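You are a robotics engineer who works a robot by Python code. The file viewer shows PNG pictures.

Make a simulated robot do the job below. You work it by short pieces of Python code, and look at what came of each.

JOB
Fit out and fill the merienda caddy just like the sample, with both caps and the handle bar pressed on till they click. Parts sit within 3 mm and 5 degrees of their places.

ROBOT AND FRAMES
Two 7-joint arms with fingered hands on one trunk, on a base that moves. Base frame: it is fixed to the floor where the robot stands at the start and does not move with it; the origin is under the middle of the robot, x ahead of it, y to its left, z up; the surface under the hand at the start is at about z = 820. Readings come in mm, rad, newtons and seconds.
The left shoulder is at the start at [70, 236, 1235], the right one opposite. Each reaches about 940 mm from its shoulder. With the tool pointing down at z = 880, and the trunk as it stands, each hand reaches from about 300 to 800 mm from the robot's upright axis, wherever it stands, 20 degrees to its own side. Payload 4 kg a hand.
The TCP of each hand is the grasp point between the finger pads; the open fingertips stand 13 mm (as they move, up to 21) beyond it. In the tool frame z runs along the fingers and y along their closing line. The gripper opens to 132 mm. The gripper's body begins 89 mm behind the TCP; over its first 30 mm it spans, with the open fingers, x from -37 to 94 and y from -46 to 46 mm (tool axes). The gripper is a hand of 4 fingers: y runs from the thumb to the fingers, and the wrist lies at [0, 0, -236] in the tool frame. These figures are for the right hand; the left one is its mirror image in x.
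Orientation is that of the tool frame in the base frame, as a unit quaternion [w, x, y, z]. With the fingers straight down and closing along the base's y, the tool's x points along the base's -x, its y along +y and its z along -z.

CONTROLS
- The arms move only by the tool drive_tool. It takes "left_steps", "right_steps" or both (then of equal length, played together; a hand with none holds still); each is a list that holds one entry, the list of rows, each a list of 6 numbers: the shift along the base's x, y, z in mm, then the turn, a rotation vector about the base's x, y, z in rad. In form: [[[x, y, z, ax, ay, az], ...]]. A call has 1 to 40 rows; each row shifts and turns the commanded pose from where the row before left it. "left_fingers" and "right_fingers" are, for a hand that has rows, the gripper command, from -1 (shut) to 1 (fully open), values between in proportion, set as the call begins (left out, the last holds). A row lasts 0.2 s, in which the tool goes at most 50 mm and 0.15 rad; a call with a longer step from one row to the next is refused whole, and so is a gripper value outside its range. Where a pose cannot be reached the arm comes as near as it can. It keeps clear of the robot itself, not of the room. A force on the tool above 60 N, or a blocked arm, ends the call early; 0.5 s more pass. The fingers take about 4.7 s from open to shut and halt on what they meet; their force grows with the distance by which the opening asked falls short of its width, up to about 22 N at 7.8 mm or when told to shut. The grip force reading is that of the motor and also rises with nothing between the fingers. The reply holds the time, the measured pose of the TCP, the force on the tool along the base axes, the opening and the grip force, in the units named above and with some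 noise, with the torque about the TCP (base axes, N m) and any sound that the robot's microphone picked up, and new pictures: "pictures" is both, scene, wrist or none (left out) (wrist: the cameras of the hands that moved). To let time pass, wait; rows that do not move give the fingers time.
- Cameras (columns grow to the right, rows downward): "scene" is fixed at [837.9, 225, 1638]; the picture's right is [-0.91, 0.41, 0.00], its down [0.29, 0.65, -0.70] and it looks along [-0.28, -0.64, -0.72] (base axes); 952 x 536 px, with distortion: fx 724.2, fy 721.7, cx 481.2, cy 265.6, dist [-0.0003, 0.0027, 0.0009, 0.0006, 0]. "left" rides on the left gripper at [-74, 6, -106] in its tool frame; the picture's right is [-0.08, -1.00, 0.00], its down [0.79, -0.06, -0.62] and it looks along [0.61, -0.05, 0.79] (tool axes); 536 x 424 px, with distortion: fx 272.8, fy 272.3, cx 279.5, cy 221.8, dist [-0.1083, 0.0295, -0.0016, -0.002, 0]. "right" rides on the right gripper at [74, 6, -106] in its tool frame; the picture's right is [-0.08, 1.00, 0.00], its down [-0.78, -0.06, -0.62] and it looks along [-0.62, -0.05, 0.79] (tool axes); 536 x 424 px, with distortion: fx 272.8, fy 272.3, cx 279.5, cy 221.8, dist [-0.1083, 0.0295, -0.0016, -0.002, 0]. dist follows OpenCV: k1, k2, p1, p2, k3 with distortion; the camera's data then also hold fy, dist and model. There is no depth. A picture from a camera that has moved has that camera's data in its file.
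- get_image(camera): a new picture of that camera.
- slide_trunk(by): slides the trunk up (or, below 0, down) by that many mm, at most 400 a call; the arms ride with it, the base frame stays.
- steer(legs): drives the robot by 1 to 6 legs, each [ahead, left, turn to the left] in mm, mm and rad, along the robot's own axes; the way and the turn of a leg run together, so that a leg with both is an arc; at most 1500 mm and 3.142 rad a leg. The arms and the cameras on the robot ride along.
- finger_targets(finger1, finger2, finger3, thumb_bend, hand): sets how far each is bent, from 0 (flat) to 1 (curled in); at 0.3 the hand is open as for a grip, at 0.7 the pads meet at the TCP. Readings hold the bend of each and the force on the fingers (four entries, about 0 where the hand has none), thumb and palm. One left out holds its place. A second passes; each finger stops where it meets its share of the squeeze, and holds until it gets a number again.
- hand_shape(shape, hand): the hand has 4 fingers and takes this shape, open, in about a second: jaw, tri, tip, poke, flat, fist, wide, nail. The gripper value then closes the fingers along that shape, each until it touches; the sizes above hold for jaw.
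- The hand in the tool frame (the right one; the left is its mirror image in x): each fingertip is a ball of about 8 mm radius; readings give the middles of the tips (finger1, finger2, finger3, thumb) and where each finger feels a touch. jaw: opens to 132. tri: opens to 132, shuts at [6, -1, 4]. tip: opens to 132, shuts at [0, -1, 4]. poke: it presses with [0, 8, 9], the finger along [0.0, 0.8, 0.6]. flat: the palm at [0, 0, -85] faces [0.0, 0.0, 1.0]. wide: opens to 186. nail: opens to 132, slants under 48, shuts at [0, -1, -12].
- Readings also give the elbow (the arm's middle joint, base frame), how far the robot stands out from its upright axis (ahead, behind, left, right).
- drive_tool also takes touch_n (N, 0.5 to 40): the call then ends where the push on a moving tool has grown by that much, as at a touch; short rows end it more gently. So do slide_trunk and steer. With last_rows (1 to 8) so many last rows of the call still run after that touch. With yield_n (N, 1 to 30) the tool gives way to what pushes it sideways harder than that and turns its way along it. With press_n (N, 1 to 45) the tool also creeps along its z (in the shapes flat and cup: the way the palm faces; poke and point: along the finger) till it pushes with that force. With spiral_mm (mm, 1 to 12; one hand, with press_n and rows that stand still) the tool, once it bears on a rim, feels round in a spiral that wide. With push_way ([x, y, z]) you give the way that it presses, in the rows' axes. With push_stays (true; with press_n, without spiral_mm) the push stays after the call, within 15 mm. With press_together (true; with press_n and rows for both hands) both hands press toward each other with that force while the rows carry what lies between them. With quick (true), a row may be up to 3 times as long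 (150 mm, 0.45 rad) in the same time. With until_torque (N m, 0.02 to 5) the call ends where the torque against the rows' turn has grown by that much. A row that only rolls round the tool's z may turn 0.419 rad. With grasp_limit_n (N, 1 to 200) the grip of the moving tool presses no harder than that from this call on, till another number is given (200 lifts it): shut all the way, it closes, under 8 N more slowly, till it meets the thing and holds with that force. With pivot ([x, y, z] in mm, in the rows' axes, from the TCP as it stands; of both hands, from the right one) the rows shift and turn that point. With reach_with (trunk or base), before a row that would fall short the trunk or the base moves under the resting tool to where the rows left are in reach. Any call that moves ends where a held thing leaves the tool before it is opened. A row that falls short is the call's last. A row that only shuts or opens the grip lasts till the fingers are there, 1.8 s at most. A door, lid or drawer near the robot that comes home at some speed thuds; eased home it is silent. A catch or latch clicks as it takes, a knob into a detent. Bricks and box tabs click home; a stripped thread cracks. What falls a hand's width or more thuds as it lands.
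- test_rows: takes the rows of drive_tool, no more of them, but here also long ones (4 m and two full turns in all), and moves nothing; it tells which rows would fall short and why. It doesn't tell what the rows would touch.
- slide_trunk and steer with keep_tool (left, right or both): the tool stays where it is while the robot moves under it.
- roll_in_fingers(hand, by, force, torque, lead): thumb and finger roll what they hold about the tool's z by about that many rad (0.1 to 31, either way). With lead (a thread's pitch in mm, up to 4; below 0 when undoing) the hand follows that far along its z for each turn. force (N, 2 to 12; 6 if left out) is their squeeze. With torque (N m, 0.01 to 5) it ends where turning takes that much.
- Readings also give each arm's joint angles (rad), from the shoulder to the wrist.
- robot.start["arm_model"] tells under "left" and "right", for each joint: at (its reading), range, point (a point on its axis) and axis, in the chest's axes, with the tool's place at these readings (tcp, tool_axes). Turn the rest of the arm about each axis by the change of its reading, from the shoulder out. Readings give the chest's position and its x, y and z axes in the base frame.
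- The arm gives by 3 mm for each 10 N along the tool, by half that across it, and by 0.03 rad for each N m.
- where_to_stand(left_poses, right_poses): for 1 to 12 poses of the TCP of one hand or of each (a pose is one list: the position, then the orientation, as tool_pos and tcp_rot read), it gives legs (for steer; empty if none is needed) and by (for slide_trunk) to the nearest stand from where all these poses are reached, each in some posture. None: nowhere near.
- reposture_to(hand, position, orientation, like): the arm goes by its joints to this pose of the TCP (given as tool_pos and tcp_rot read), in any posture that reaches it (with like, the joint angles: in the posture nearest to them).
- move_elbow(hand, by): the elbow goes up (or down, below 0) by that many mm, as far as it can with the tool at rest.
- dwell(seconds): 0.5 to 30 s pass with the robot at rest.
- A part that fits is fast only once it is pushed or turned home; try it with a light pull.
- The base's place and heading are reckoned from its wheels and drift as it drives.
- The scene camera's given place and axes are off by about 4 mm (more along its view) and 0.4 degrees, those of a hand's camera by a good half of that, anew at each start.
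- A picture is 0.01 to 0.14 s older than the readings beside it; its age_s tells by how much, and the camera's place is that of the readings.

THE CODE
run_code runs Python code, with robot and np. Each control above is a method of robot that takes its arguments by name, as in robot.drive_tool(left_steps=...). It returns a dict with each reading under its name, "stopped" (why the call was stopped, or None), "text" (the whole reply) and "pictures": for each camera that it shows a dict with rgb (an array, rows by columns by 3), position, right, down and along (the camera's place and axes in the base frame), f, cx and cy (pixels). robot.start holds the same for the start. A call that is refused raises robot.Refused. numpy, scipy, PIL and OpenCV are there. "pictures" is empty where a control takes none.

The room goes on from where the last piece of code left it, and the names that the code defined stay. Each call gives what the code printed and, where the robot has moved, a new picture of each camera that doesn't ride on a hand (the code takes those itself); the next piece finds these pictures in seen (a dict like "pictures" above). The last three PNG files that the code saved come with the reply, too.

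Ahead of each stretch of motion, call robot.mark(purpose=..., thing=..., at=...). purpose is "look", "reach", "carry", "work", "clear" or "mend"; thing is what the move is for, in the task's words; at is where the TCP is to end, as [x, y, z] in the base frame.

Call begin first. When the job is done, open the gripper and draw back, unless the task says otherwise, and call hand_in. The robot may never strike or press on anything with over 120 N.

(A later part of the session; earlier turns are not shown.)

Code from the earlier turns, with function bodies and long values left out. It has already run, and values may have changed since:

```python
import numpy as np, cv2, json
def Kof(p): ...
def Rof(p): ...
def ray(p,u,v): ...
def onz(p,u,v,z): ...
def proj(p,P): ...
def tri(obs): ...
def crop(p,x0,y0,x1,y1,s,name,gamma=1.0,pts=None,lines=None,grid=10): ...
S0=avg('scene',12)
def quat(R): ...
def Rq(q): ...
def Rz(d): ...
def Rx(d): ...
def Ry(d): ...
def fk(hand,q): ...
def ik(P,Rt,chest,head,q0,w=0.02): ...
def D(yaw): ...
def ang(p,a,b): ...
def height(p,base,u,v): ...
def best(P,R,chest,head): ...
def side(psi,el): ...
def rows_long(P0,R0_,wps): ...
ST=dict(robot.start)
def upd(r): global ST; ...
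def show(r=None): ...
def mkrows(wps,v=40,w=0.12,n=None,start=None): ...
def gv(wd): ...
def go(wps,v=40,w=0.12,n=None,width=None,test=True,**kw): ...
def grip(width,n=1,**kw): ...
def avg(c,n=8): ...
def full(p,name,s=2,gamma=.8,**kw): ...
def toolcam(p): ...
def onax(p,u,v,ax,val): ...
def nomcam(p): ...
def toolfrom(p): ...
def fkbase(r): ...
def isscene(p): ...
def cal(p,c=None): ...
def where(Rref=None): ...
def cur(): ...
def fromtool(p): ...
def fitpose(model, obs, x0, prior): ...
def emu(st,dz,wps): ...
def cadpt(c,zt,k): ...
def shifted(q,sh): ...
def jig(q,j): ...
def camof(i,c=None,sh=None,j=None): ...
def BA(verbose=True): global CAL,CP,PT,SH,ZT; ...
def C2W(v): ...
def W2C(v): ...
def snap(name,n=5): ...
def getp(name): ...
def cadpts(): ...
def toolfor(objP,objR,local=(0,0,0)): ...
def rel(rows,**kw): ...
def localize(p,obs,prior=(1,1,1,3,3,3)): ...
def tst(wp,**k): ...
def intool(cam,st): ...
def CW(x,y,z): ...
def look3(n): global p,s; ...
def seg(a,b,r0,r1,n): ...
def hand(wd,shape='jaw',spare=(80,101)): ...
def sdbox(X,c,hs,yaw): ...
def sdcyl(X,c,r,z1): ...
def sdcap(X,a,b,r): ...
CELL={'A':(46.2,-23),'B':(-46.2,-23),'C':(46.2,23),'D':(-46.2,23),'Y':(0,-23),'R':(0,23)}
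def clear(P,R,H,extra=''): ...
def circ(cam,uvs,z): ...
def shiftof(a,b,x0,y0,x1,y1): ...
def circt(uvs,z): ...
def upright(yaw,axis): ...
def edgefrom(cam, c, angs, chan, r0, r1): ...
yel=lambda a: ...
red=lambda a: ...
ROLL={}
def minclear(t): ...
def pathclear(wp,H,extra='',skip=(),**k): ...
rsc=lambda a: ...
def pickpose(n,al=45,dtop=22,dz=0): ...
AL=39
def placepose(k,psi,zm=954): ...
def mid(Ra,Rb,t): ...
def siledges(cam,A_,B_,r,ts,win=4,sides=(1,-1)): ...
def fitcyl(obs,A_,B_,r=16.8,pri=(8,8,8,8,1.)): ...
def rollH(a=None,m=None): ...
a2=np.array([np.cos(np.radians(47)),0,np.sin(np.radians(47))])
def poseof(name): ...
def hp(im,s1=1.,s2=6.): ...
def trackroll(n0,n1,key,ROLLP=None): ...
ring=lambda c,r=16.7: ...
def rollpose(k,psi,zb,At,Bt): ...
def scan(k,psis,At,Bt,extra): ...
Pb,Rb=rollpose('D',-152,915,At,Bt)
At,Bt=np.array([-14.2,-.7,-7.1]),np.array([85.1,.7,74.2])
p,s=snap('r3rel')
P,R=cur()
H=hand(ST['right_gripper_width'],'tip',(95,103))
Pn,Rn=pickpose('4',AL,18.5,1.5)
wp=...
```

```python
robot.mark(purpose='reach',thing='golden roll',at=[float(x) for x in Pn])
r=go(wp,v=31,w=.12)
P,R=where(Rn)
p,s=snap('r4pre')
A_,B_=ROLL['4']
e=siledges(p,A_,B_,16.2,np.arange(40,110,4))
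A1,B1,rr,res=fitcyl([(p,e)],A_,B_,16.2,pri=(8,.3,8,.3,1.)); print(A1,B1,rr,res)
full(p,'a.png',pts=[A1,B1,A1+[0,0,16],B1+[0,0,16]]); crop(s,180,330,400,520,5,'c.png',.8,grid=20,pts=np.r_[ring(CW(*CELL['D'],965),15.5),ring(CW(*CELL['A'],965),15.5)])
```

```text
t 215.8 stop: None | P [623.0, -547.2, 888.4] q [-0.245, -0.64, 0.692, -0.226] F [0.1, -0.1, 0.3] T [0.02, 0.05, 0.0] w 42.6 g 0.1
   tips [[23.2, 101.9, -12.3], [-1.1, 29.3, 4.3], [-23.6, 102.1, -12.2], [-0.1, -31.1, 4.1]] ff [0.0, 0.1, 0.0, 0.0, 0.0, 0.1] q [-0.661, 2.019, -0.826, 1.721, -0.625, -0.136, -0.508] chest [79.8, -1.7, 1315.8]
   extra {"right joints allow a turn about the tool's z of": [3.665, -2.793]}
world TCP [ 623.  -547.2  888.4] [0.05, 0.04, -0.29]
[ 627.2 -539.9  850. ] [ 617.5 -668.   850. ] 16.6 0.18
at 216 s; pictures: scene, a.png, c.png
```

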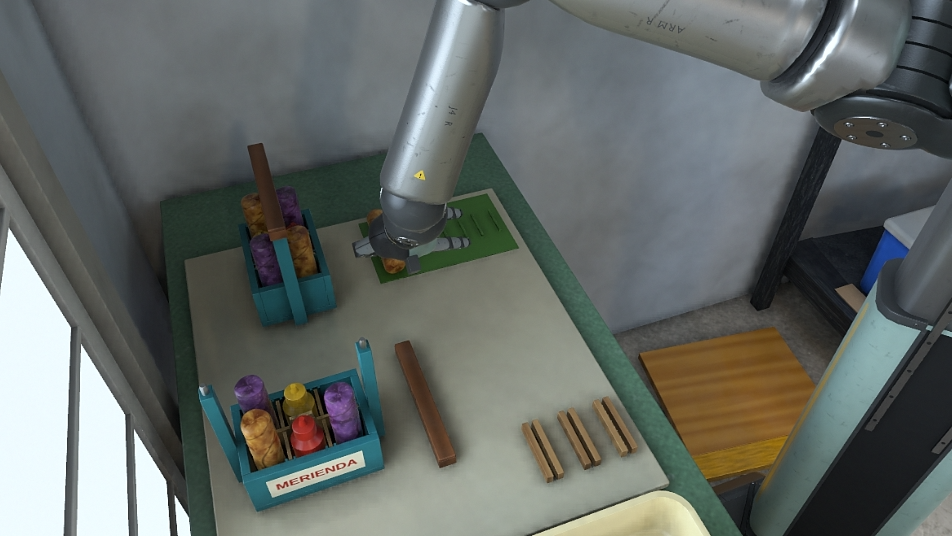

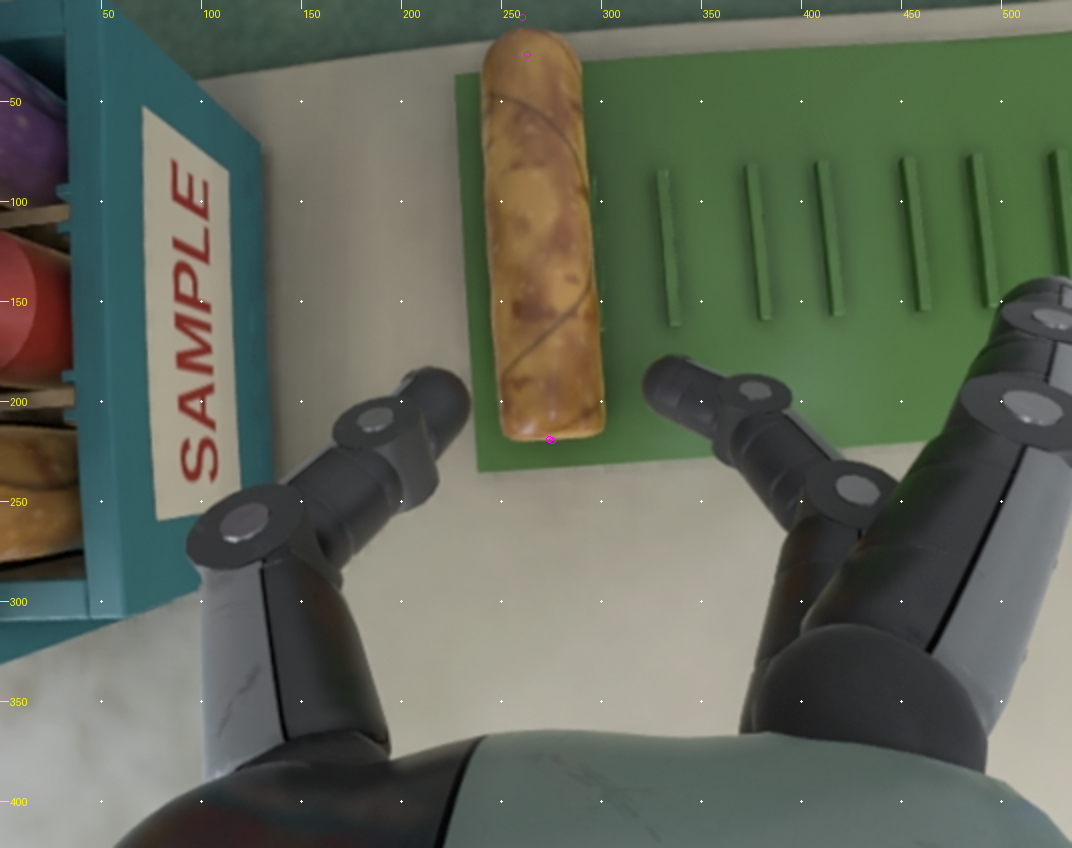

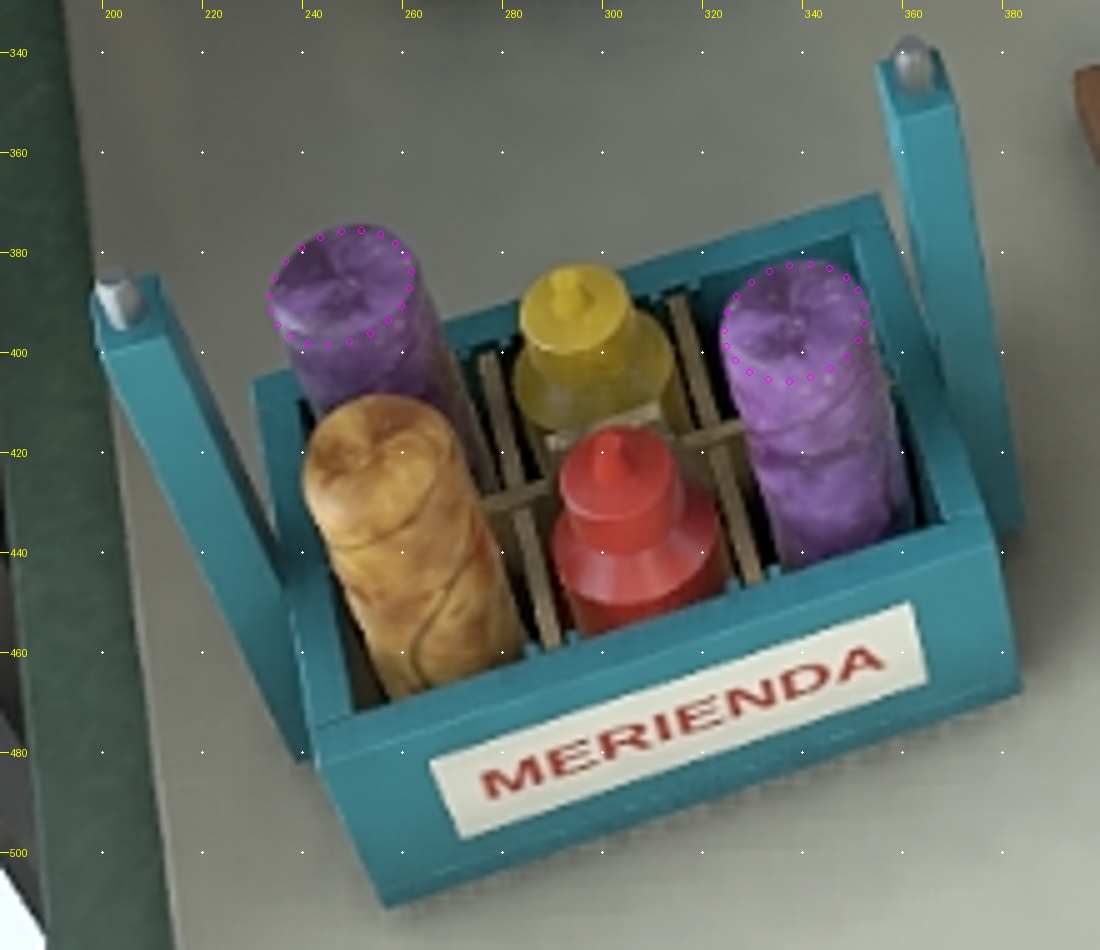

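```python
Pn,Rn=pickpose('4',AL,18.5,1.8); Pn=Pn+Rn[:,1]*.5
wp=[(Pn+[0,3,14],Rn),(Pn,Rn)]
pathclear(wp,hand(42,'tip',(101,)),'4',v=8)
r=go(wp,v=8)
P,R=where(Rn)
p,s=snap('r4at')
A_,B_=ROLL['4']
e=siledges(p,A_,B_,16.2,np.arange(35,100,4))
A1,B1,rr,res=fitcyl([(p,e)],A_,B_,16.2,pri=(8,.3,8,.3,1.)); print(A1,B1,rr,res,R.T@(A1-P),R.T@(B1-P))
full(p,'a.png',pts=[A1])
At,Bt=R.T@(A1-P),R.T@(B1-P); At[1]=-.6
scan('B',range(-125,-60,5),At,Bt,'YRCAD')
```

```text
16:4 14:4 10:4 7:4 4:4 4:4 4:4
t 217.5 stop: None | P [627.4, -554.0, 855.3] q [-0.245, -0.643, 0.69, -0.226] F [-0.4, -0.5, -0.2] T [0.01, 0.0, -0.01] w 42.6 g 0.2
   tips [[23.2, 101.9, -12.3], [-1.1, 29.3, 4.3], [-23.6, 102.1, -12.2], [-0.1, -31.1, 4.1]] ff [0.0, 0.1, 0.0, 0.0, 0.0, 0.1] q [-0.728, 1.909, -0.717, 1.618, -0.668, -0.169, -0.564] chest [79.7, -1.7, 1315.7]
   extra {"right joints allow a turn about the tool's z of": [3.665, -2.618]}
world TCP [ 627.4 -554.   855.3] [0.09, 0.18, 0.09]
[ 627.4 -539.9  850. ] [ 617.9 -668.   850. ] 16.7 0.18 [-14.2   1.   -4.7] [85.6  1.3 76. ]
B -125 [(-0.7, 'post-'), (-5.4, 'post-')]
B -120 [(1.1, 'post-'), (-3.4, 'post-')]
B -115 [(2.7, 'post-'), (-2.4, 'post-')]
B -110 [(4.0, 'post-'), (-0.5, 'post-')]
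B -105 [(5.3, 'post-'), (1.8, 'post-')]
B -100 [(6.9, 'post-'), (4.3, 'post-')]
B -95 [(8.7, 'post-'), (5.6, 'Y')]
B -90 [(10.5, 'Y'), (5.2, 'Y')]
B -85 [(9.9, 'Y'), (5.4, 'Y')]
B -80 [(9.6, 'Y'), (5.3, 'Y')]
B -75 [(9.2, 'Y'), (5.8, 'Y')]
B -70 [(8.5, 'A'), (6.4, 'Y')]
B -65 [(5.4, 'A'), (4.1, 'A')]
at 218 s; pictures: scene, a.png
```

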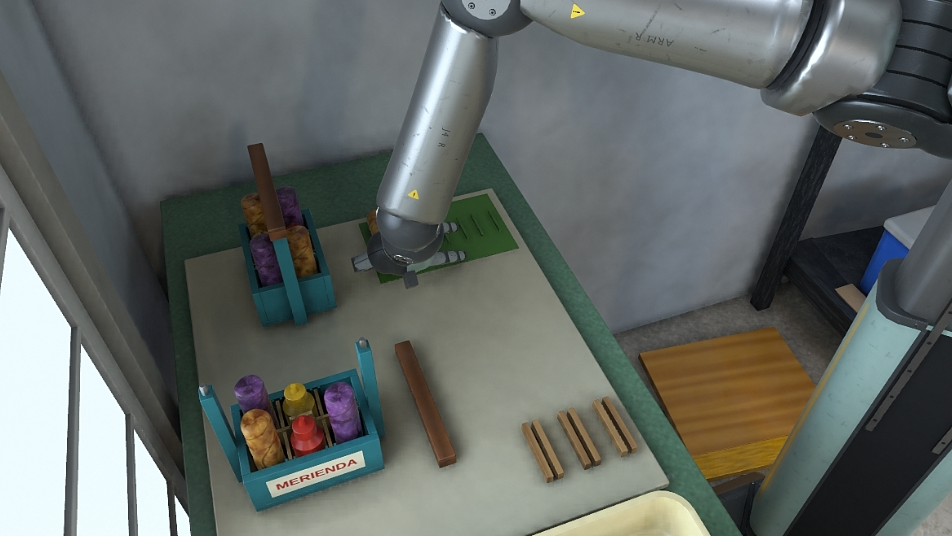

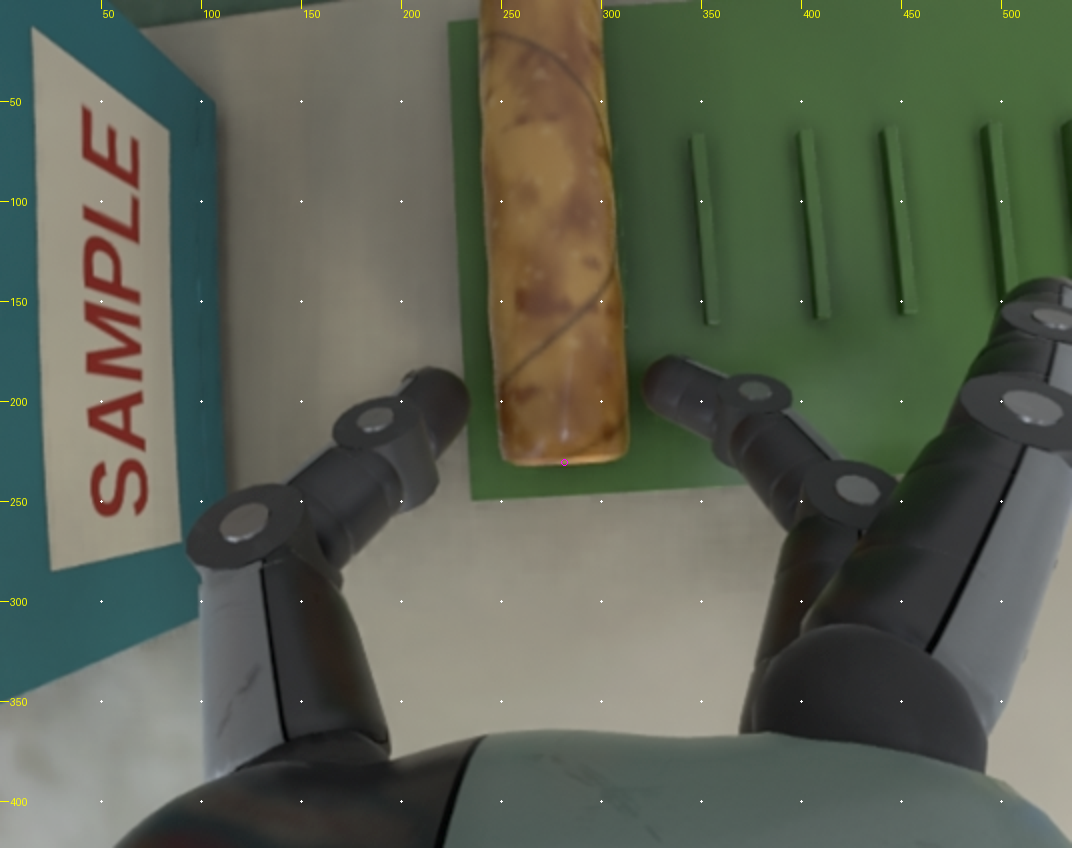

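```python
P0,R0=cur()
At[1]=0; Bt[1]=1.0
Pb,Rb=rollpose('B',-88,915,At,Bt); Pd,_=rollpose('B',-88,840,At,Bt)
H=np.r_[hand(30,'tip',(77,88)),rollH(m=np.array([1.5,0,8.])),rollH(a2*.3+.7*np.array([.777,0,.629]),m=np.array([1.5,0,8.]))]
wp=[(P0+[0,0,50],mid(R0,Rb,.1)),(np.array([645,-470,1010.]),mid(R0,Rb,.45)),(np.array([735,-375,1070.]),mid(R0,Rb,.88)),(Pb+[-2,-20,40],Rb),(Pb+[0,-3,20],Rb),(Pb+[0,-1,2],Rb)]
print(Pb,tst(wp+[(Pd,Rb)],v=26,w=.1)); print(pathclear(wp,H,'YRCAD',v=26,w=.1))
```

```text
[ 780.2 -317.4 1029.4] (24, 'every row is in reach')
-3:table 3:table 17:table 32:table 45:table 51:sample 58:sample 71:sample 75:sample 72:sample 68:sample 65:sample 66:sample 73:sample 78:caddy 60:caddy 41:post- 27:post- 11:D 9:D 9:D
-3
at 218 s; pictures: scene
```

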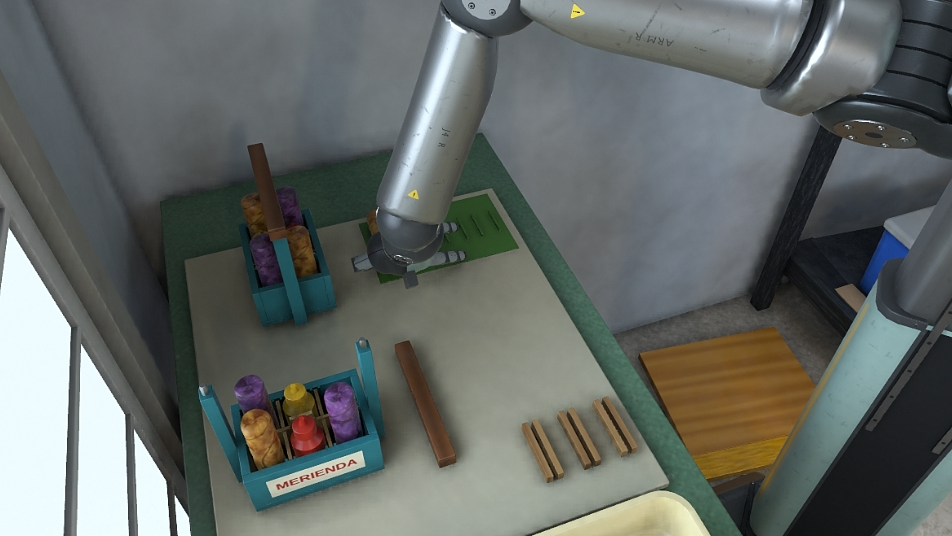

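```python
rows=mkrows(wp,v=26,w=.10)
r=grip(0,n=3,grasp_limit_n=11)
ff=r['right_finger forces']
assert 26.5<r['right_gripper_width']<32 and ff[1]>7 and ff[4]>7
robot.mark(purpose='carry',thing='golden roll',at=[float(x) for x in Pd])
r=upd(robot.drive_tool(right_steps=[rows])); show(r)
P,R=where(Rb)
p,s=snap('r4mouth')
print(P+R@At,P+R@Bt,CW(*CELL['B'],900),r.get('right_elbow'))
crop(s,260,270,390,420,7,'c.png',.8,grid=10,pts=np.r_[ring(P+R@At-[0,0,3],15.5),ring(P+R@Bt+[0,0,2],15.5),cadpts()]); full(p,'a.png',pts=cadpts())
Aw,Bw=P+R@At,P+R@Bt
eh=siledges(p,Aw,Bw,16,np.arange(32,88,4))
es=siledges(s,Aw,Bw,16,np.arange(45,118,5),win=3)+siledges(s,Aw,Bw,16,[8],win=3)
A2,B2,rr,res=fitcyl([(p,eh),(s,es)],Aw,Bw,16); print(A2,B2,rr,res)
u=R.T@(B2-A2); print(np.degrees(np.arctan2(u[2],u[0])),np.degrees(u[1]/129),R.T@(A2-P),R.T@(B2-P))
```

```text
t 219.4 stop: None | P [627.2, -553.9, 855.5] q [-0.245, -0.643, 0.69, -0.226] F [-0.9, -0.6, 1.2] T [0.02, 0.1, -0.03] w 28.6 g 11.7
   tips [[23.5, 84.2, 0.3], [-0.4, 21.9, 5.1], [-24.1, 85.6, -0.2], [0.1, -22.1, 2.6]] ff [0.0, 10.0, 1.2, 0.0, 9.9, 0.0] q [-0.728, 1.909, -0.717, 1.618, -0.668, -0.168, -0.564] chest [79.6, -1.6, 1315.8]
   extra {'right_mean force': [0.15, -0.11, 0.16], 'right_touch': [None, [0.1, 17.7, 5.0], [-27.3, 85.4, 4.5], [0.0, -14.8, 3.0]], "right joints allow a turn about the tool's z of": [3.665, -2.618]}
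t 224.2 stop: None | P [782.3, -318.4, 1032.0] q [-0.304, 0.649, -0.627, -0.305] F [0.6, 1.2, -0.7] T [0.0, 0.0, 0.0] w 28.6 g 11.5
   tips [[22.6, 78.7, 3.2], [-0.4, 21.9, 5.1], [-22.8, 79.4, 3.7], [0.1, -22.1, 2.6]] ff [0.0, 9.9, 0.0, 0.1, 9.8, 0.0] q [0.536, 1.82, -1.468, 1.089, 0.213, 1.367, -0.459] chest [80.1, -1.8, 1316.0]
   extra {'right_touch': [None, [-0.1, 16.6, 6.0], None, [-0.1, -15.1, 2.9]], "right joints allow a turn about the tool's z of": [4.538, -3.316]}
world TCP [ 782.3 -318.4 1032. ] [-0.01, -0.25, -0.36]
[ 782.  -313.1 1046. ] [ 782.5 -313.2  917.6] [ 779.9 -312.1  900. ] [486.2, -414.3, 1368.6]
[ 780.9 -321.1 1046. ] [ 783.7 -316.6  917.6] 15.3 0.31
40.95441254463871 -0.6027565992559245 [ -9.3   1.3 -10.9] [87.8 -0.  73.4]
at 224 s; pictures: scene, c.png, a.png
```

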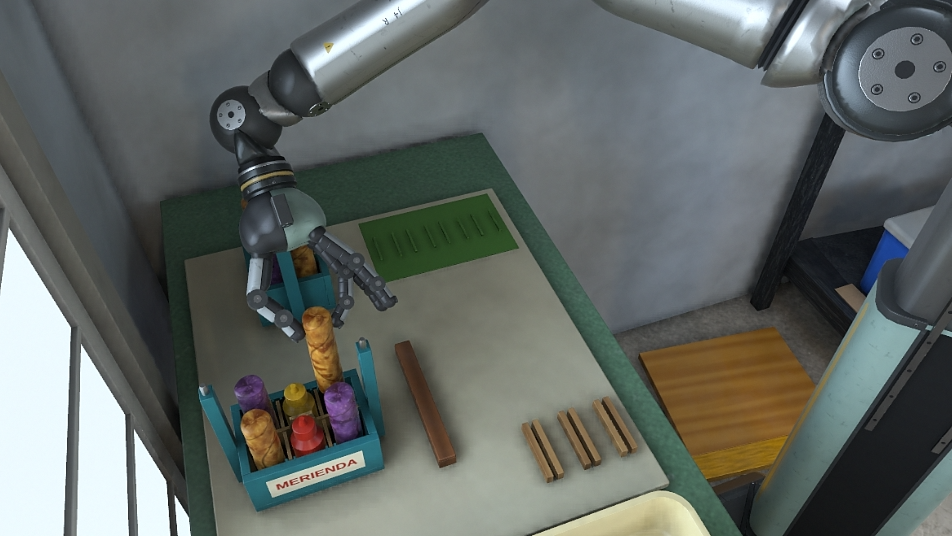

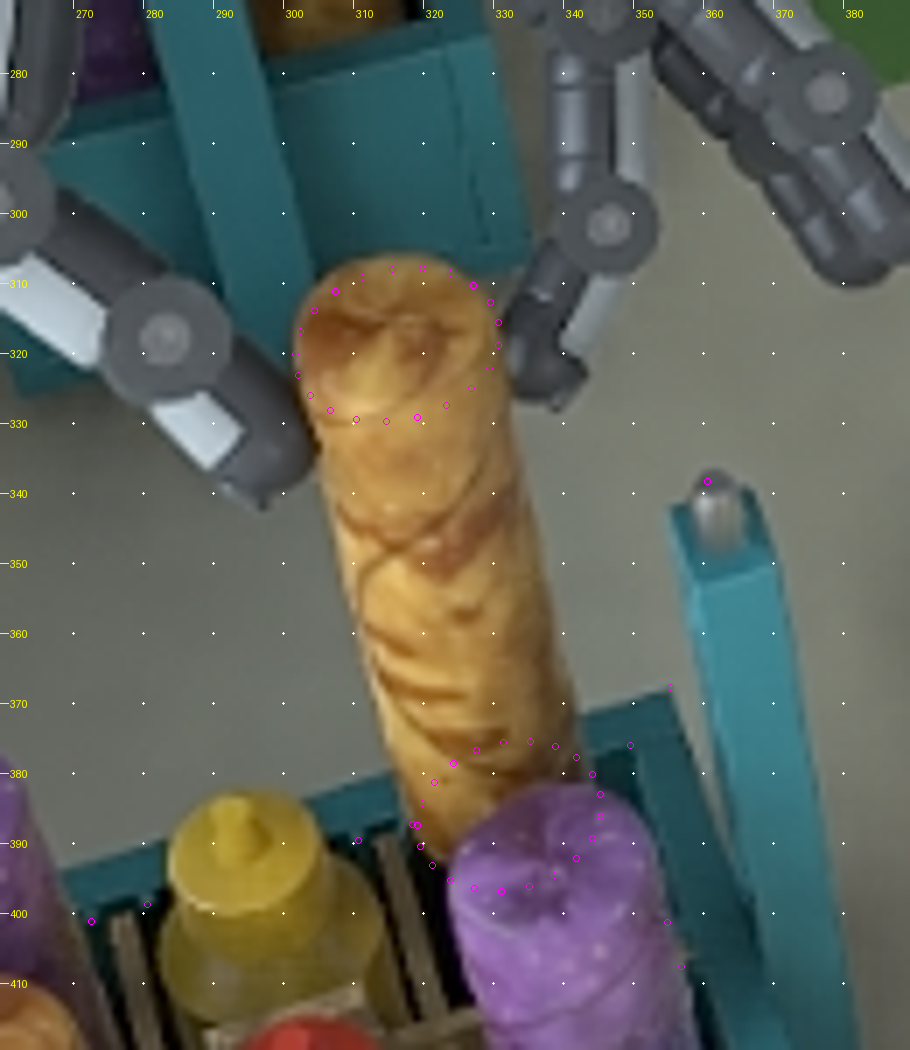

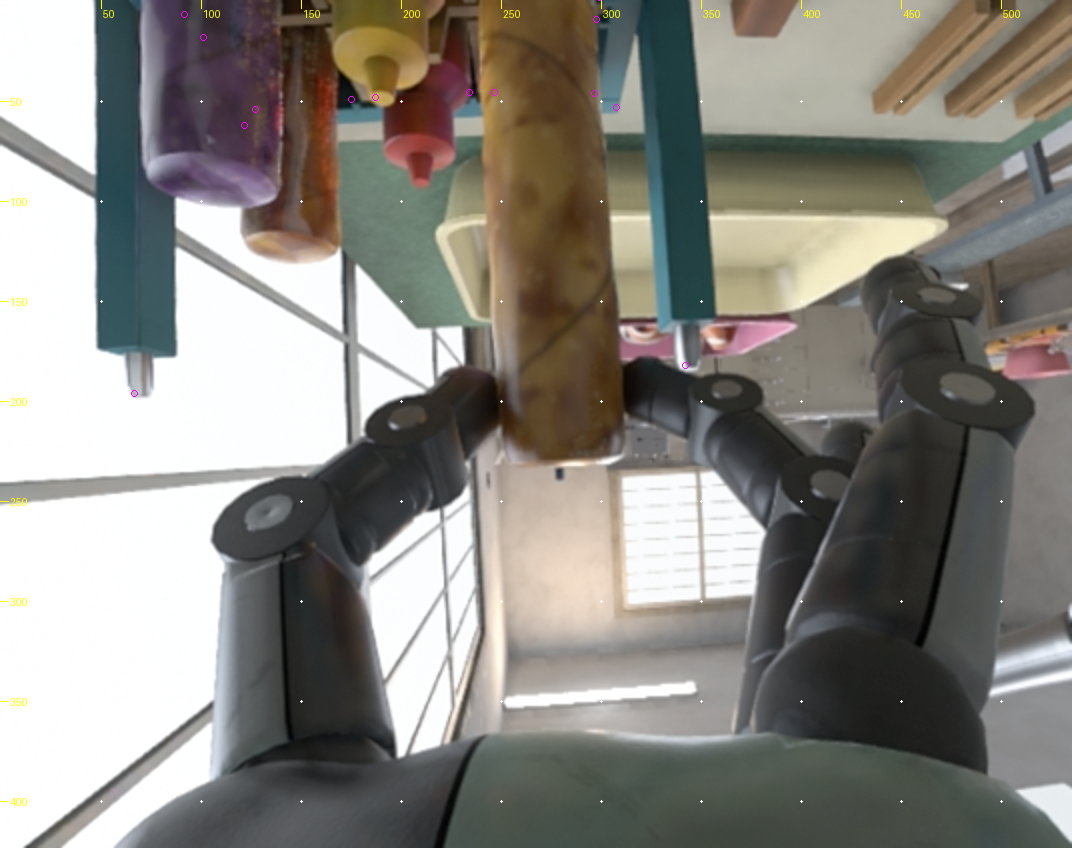

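```python
E=trackroll('r4at','r4mouth','4',(A1,B1)); print(E)
At,Bt=np.array([-13.7,.5,-5.4]),np.array([85.9,.4,75.6])
print(P+R@At,P+R@Bt)
r=rel([[-1.4,.8,-3],[-.8,.5,-4.8]]+[[0,0,-5]]*11+[[0,0,-2.5]],touch_n=3.5)
P,R=where(Rb); print(P+R@At,P+R@Bt,CW(*CELL['B'],840))
p,s=snap('r4in')
full(p,'a.png',pts=cadpts()); print(clear(P-[0,0,14],R,hand(42,'tip',(77,88,101)),'YRCAD'))
```

```text
track [-2.03, -0.49, 4.68, 2.49, 2.81, 1.48] ncc 0.77
[[-16.7   0.5   0.7]
 [ 87.   -0.   76.5]]
[ 781.5 -314.  1046. ] [ 783.2 -313.6  917.7]
t 227.9 stop: None | P [779.8, -316.6, 965.0] q [-0.304, 0.649, -0.627, -0.305] F [0.7, -0.3, -0.3] T [0.02, -0.05, -0.02] w 28.6 g 10.7
   tips [[22.6, 78.7, 3.2], [-0.4, 21.9, 5.1], [-22.8, 79.4, 3.7], [0.1, -22.1, 2.6]] ff [0.1, 9.9, 0.0, 0.0, 9.9, 0.1] q [0.775, 1.696, -1.765, 0.998, 0.234, 1.332, -0.51] chest [80.1, -1.8, 1316.0]
   extra {'right_touch': [None, [0.4, 16.9, 5.0], None, [0.1, -15.5, 3.2]], "right joints allow a turn about the tool's z of": [5.061, -2.967]}
world TCP [ 779.8 -316.6  965. ] [-0.01, -0.25, -0.36]
[ 779.  -312.2  979. ] [ 780.7 -311.8  850.7] [ 779.9 -312.1  840. ]
(3.7, 'Y')
at 228 s; pictures: scene, a.png
```

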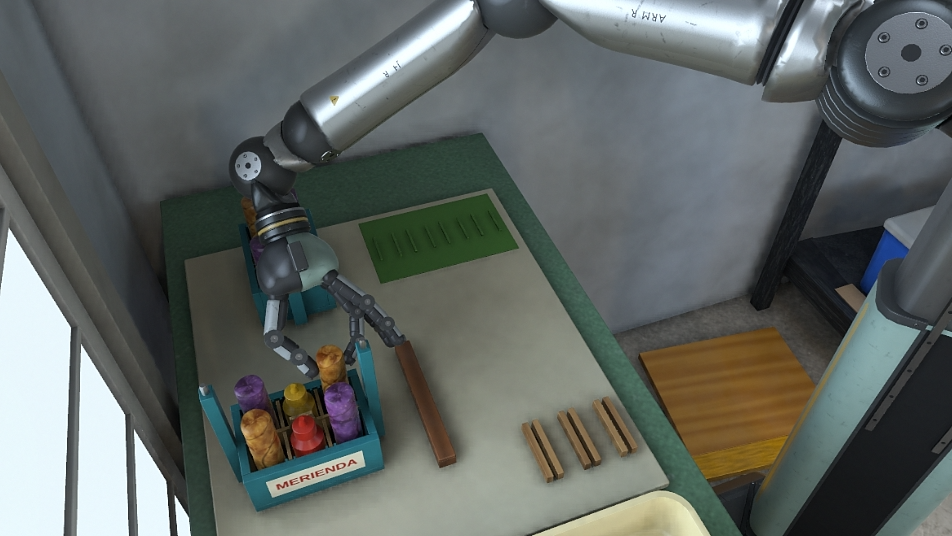

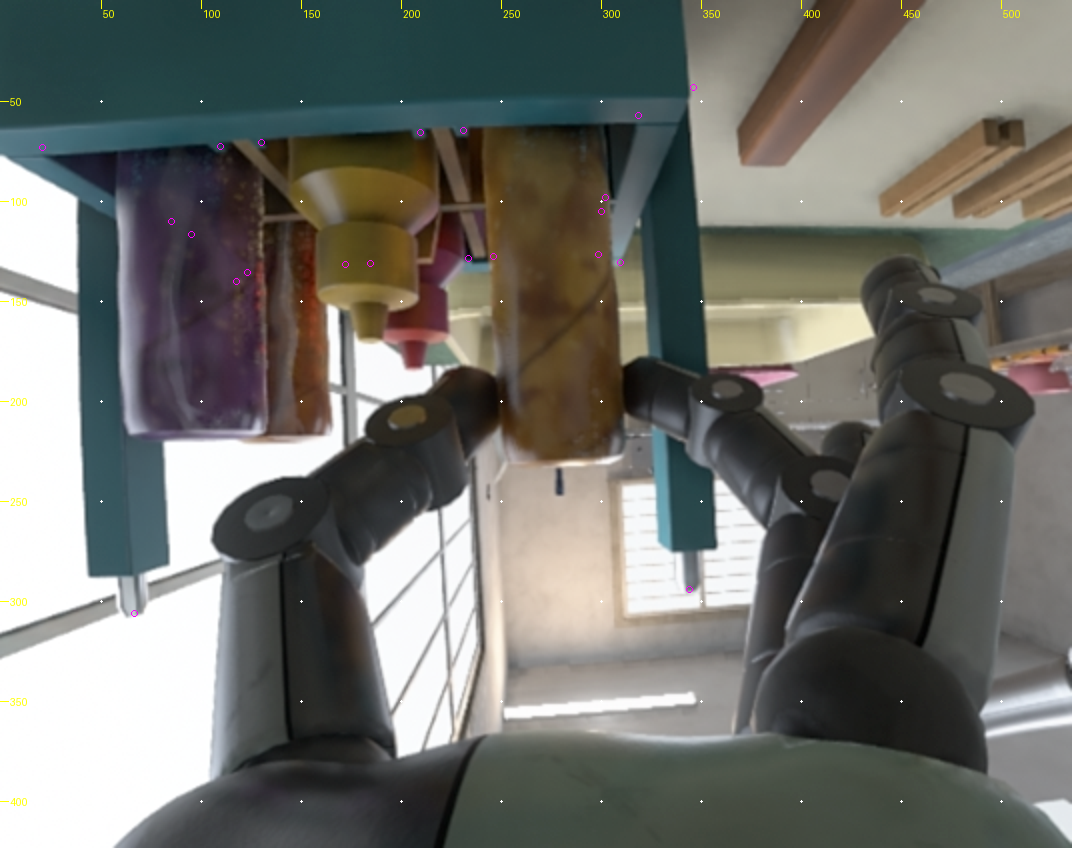

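```python
r=rel([[-.2,.4,-3],[0,.2,-2.6],[0,0,-1.8]]+[[0,0,-1.2]]*6,touch_n=2.0)
P,R=where(Rb); print(P+R@At,P+R@Bt,CW(*CELL['B'],840))
p,s=snap('r4down')
crop(s,260,300,410,440,7,'c.png',.8,grid=20,pts=np.r_[ring(CW(*CELL['B'],965),15.5),cadpts()]); full(p,'a.png',pts=cadpts())
```

```text
t 230.2 stop: stopped in row 9 (right hand): the force on the tool changed by as much as was asked; the commanded pose now lies on the row's line, as far along as the tool got | P [778.4, -317.2, 953.3] q [-0.305, 0.649, -0.627, -0.305] F [-0.8, 0.1, 0.5] T [0.0, 0.03, -0.02] w 28.7 g 10.7
   tips [[22.6, 78.7, 3.2], [-0.4, 21.9, 5.1], [-22.8, 79.4, 3.7], [0.1, -22.1, 2.6]] ff [0.0, 10.2, 0.1, 0.0, 10.1, 0.1] q [0.897, 1.674, -1.89, 0.976, 0.227, 1.332, -0.525] chest [79.9, -1.7, 1316.0]
   extra {'right_touch': [None, [0.3, 17.2, 5.5], None, [-0.3, -15.9, 1.7]], "right joints allow a turn about the tool's z of": [4.363, -2.793], 'stopped in row 9 (right hand)': "the force on the tool changed by as much as was asked; the commanded pose now lies on the row's line, as far along as the tool got"}
world TCP [ 778.4 -317.2  953.3] [0.06, -0.32, -0.39]
[ 777.6 -312.8  967.3] [ 779.4 -312.3  839. ] [ 779.9 -312.1  840. ]
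at 230 s; pictures: scene, c.png, a.png
```

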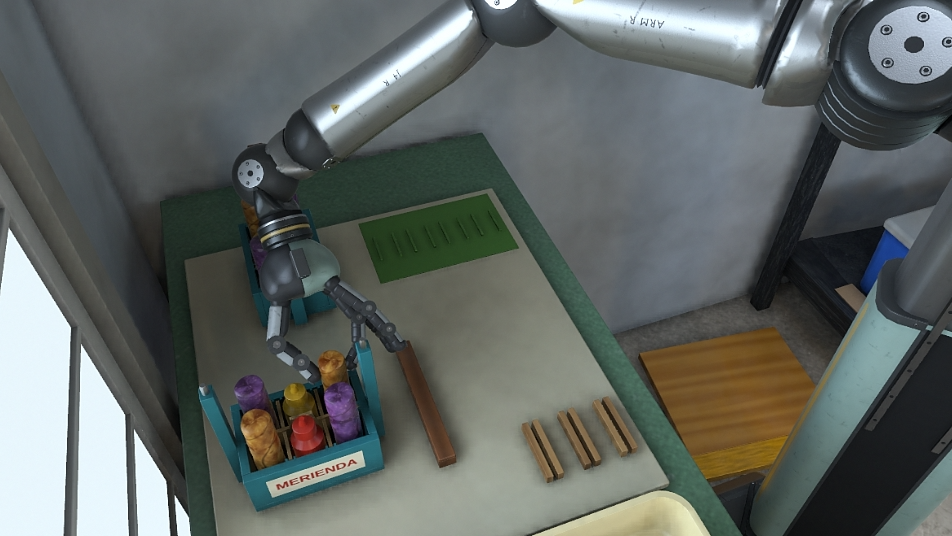

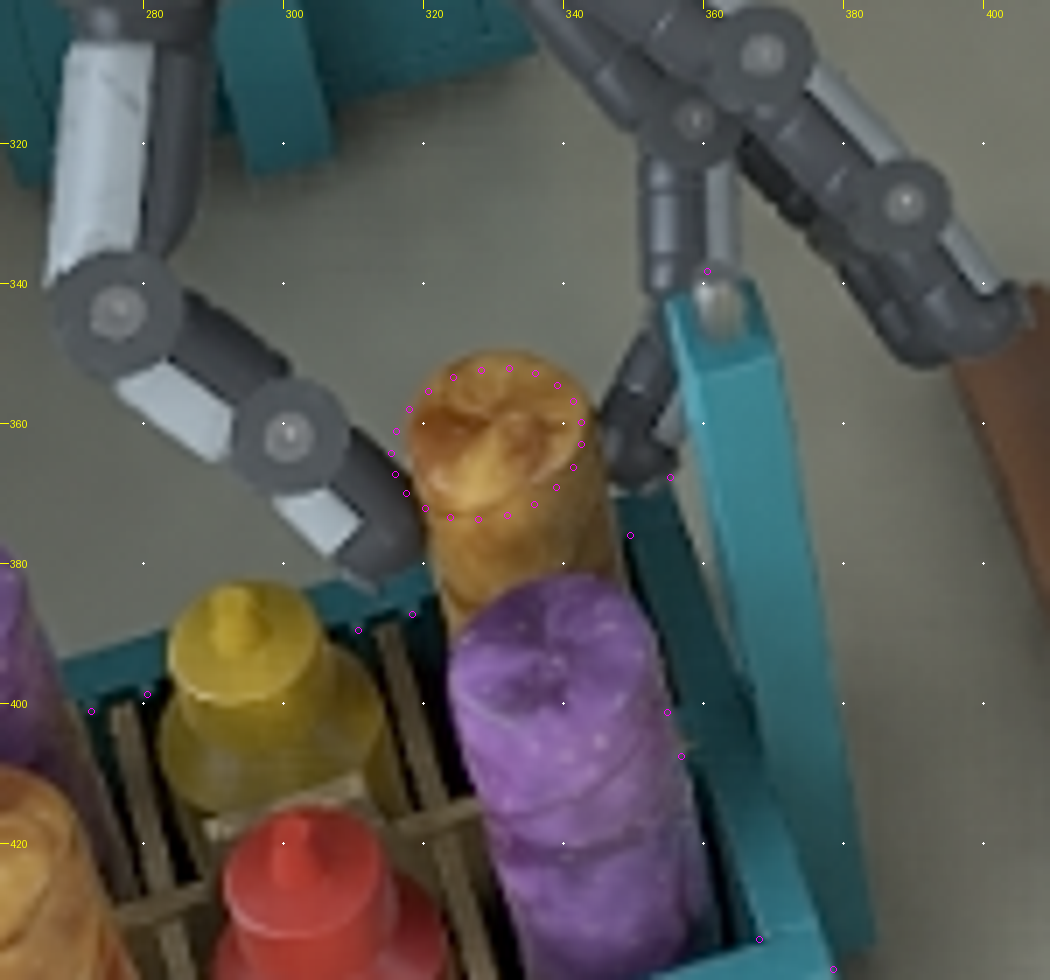

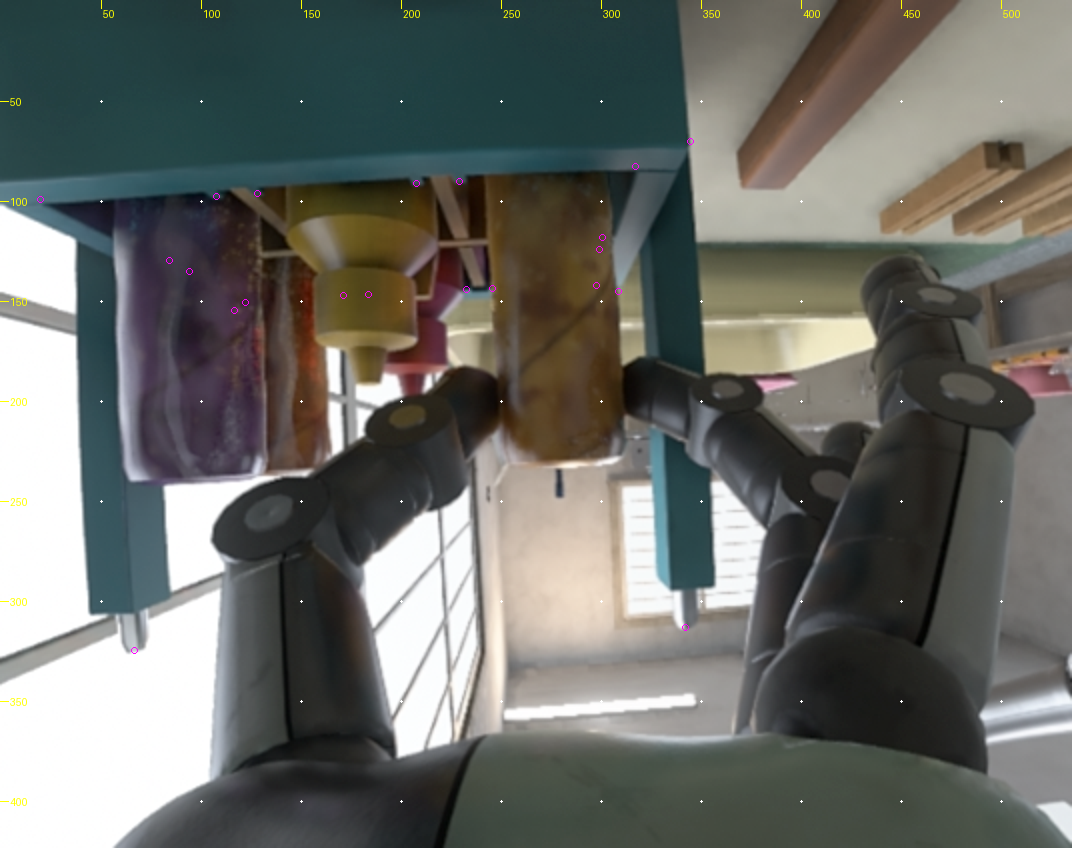

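```python
P,R=cur()
robot.mark(purpose='clear',thing='golden roll',at=[float(x) for x in P+[0,-20,70]])
r=grip(41,n=2)
p,s=snap('r4rel')
crop(s,260,300,410,440,7,'c.png',.8,grid=20,pts=np.r_[ring(CW(*CELL['B'],965),15.5),ring(CW(*CELL['D'],965),15.5),cadpts()]); full(p,'a.png',pts=cadpts())
print(shiftof(S0,s,405,385,470,475))
Ac,Bc=CW(*CELL['B'],969),CW(*CELL['B'],840)
o=[(p,siledges(p,Ac,Bc,16,np.arange(8,62,4),win=5)),(s,siledges(s,Ac,Bc,16,np.arange(25,55,5),win=3))]
print(fitcyl(o,Ac,Bc,16,pri=(3,3,3,3,1)),Ac)
```

```text
t 231.9 stop: None | P [778.4, -317.2, 953.1] q [-0.304, 0.65, -0.627, -0.305] F [0.8, -0.3, 0.0] T [0.04, 0.01, -0.02] w 41.3 g 0.0
   tips [[22.3, 102.2, -12.1], [0.1, 28.7, 5.0], [-22.5, 102.8, -12.2], [-0.2, -29.3, 2.9]] ff [0.0, 0.1, 0.0, 0.1, 0.0, 0.0] q [0.897, 1.674, -1.89, 0.976, 0.229, 1.33, -0.525] chest [80.0, -1.7, 1316.0]
   extra {'right_mean force': [-0.08, 0.18, 0.56], "right joints allow a turn about the tool's z of": [4.363, -2.793]}
(0.992, [-0.15000000596046448, -0.10999999940395355])
(array([ 778. , -311.3,  969. ]), array([ 778.7, -312.5,  840. ]), np.float64(16.4), 0.2) [ 779.9 -312.1  969. ]
at 232 s; pictures: scene, c.png, a.png
```

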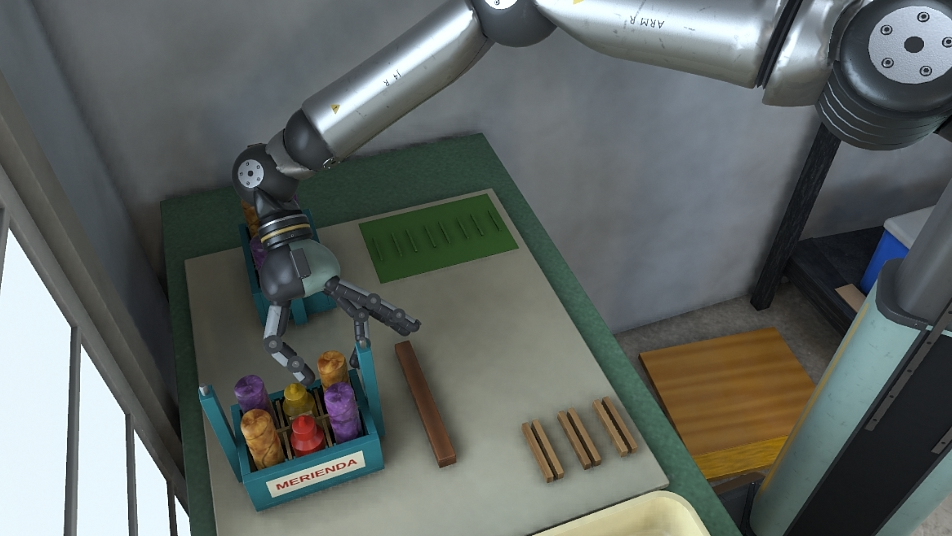

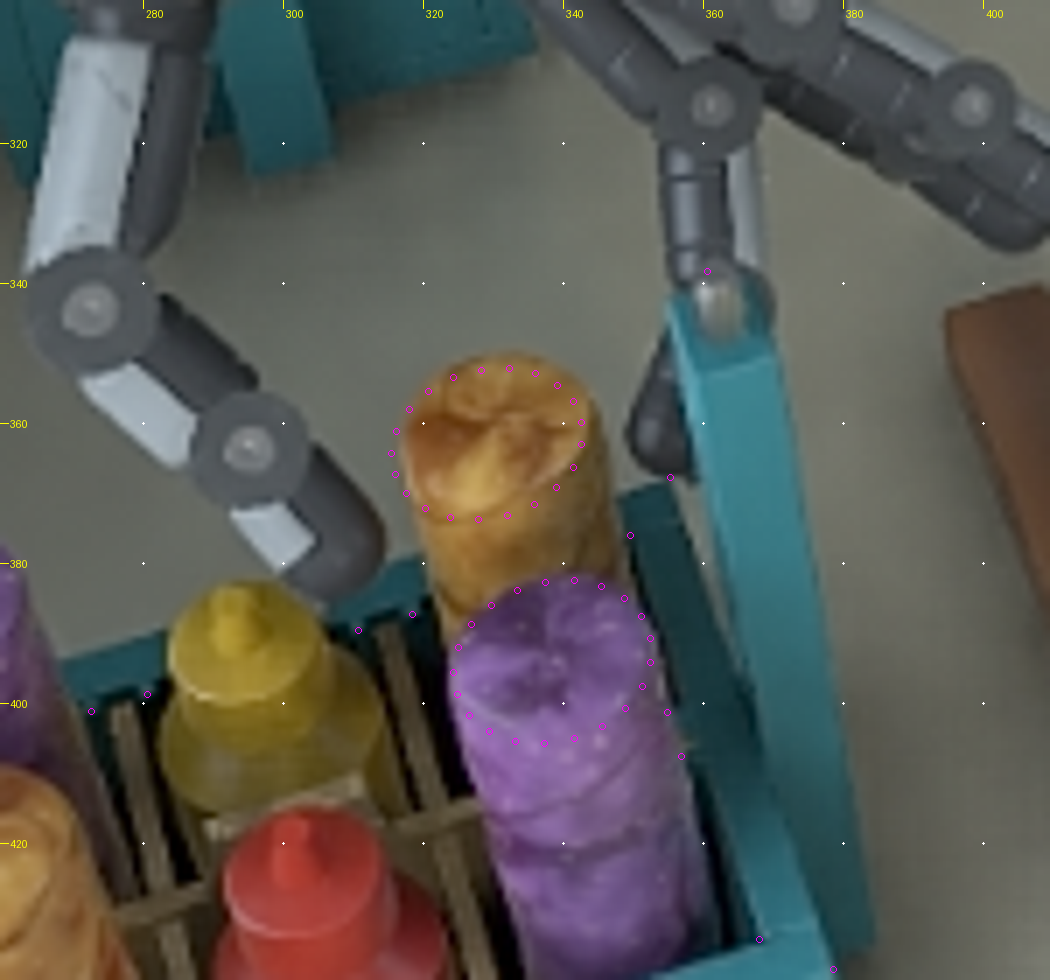

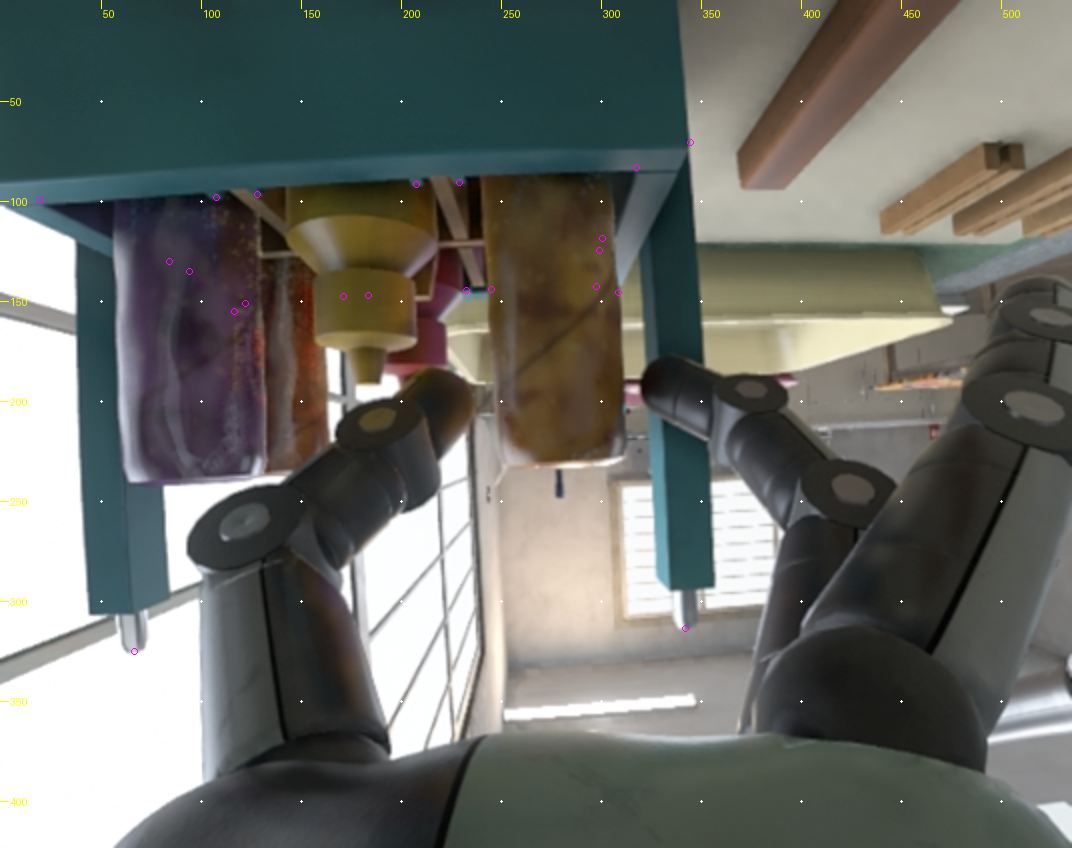

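```python
BC=np.array([675.0,-303.2,848.7]); byaw=86.8
ub=np.array([np.cos(np.radians(byaw)),np.sin(np.radians(byaw)),0])
for off in (0,5,8,10,12,15):
    print(off,[min(clear(BC-ub*off+[0,0,dz],D(byaw),hand(wd,'jaw'),'YRABCD') for dz in (25,40,60,90)) for wd in (20,34)])
P,R=cur(); Rn=D(byaw)
H=hand(41.3,'tip',(95,103))
wp=[(P+[0,-4,36],R),(P+[-15,-25,58],mid(R,Rn,.3)),(np.array([700,-348,995.]),mid(R,Rn,.75)),(np.array([655,-332,950.]),Rn)]
print(tst(wp,v=22,w=.1)); print(pathclear(wp,H,'YRCADB',v=22,w=.1))
print(clear(wp[-1][0],Rn,hand(132,'jaw'),'YRABCD'))
Pq=CW(10,0,1040)
print(tst(wp+[(BC-ub*10,Rn),(BC+[-15,-30,120],Rn),(np.array([690,-340,1060.]),D(60)),(Pq+[-20,0,25],D(-3)),(Pq-[0,0,25],D(-3))],v=45,w=.14))
```

```text
0 [(5.6, 'post-'), (2.9, 'post-')]
5 [(9.0, 'post-'), (6.8, 'post-')]
8 [(11.3, 'post-'), (9.3, 'post-')]
10 [(12.8, 'post-'), (11.1, 'post-')]
12 [(12.8, 'post-'), (12.8, 'post-')]
15 [(12.8, 'post-'), (12.8, 'post-')]
(14, 'every row is in reach')
2:B 2:B 2:B 7:sample 9:sample 23:sample 25:B 24:B 27:B 34:B 44:B 39:post- 38:post- 37:post-
2
(29.5, 'B')
(33, 'every row is in reach')
at 232 s; pictures: scene
```

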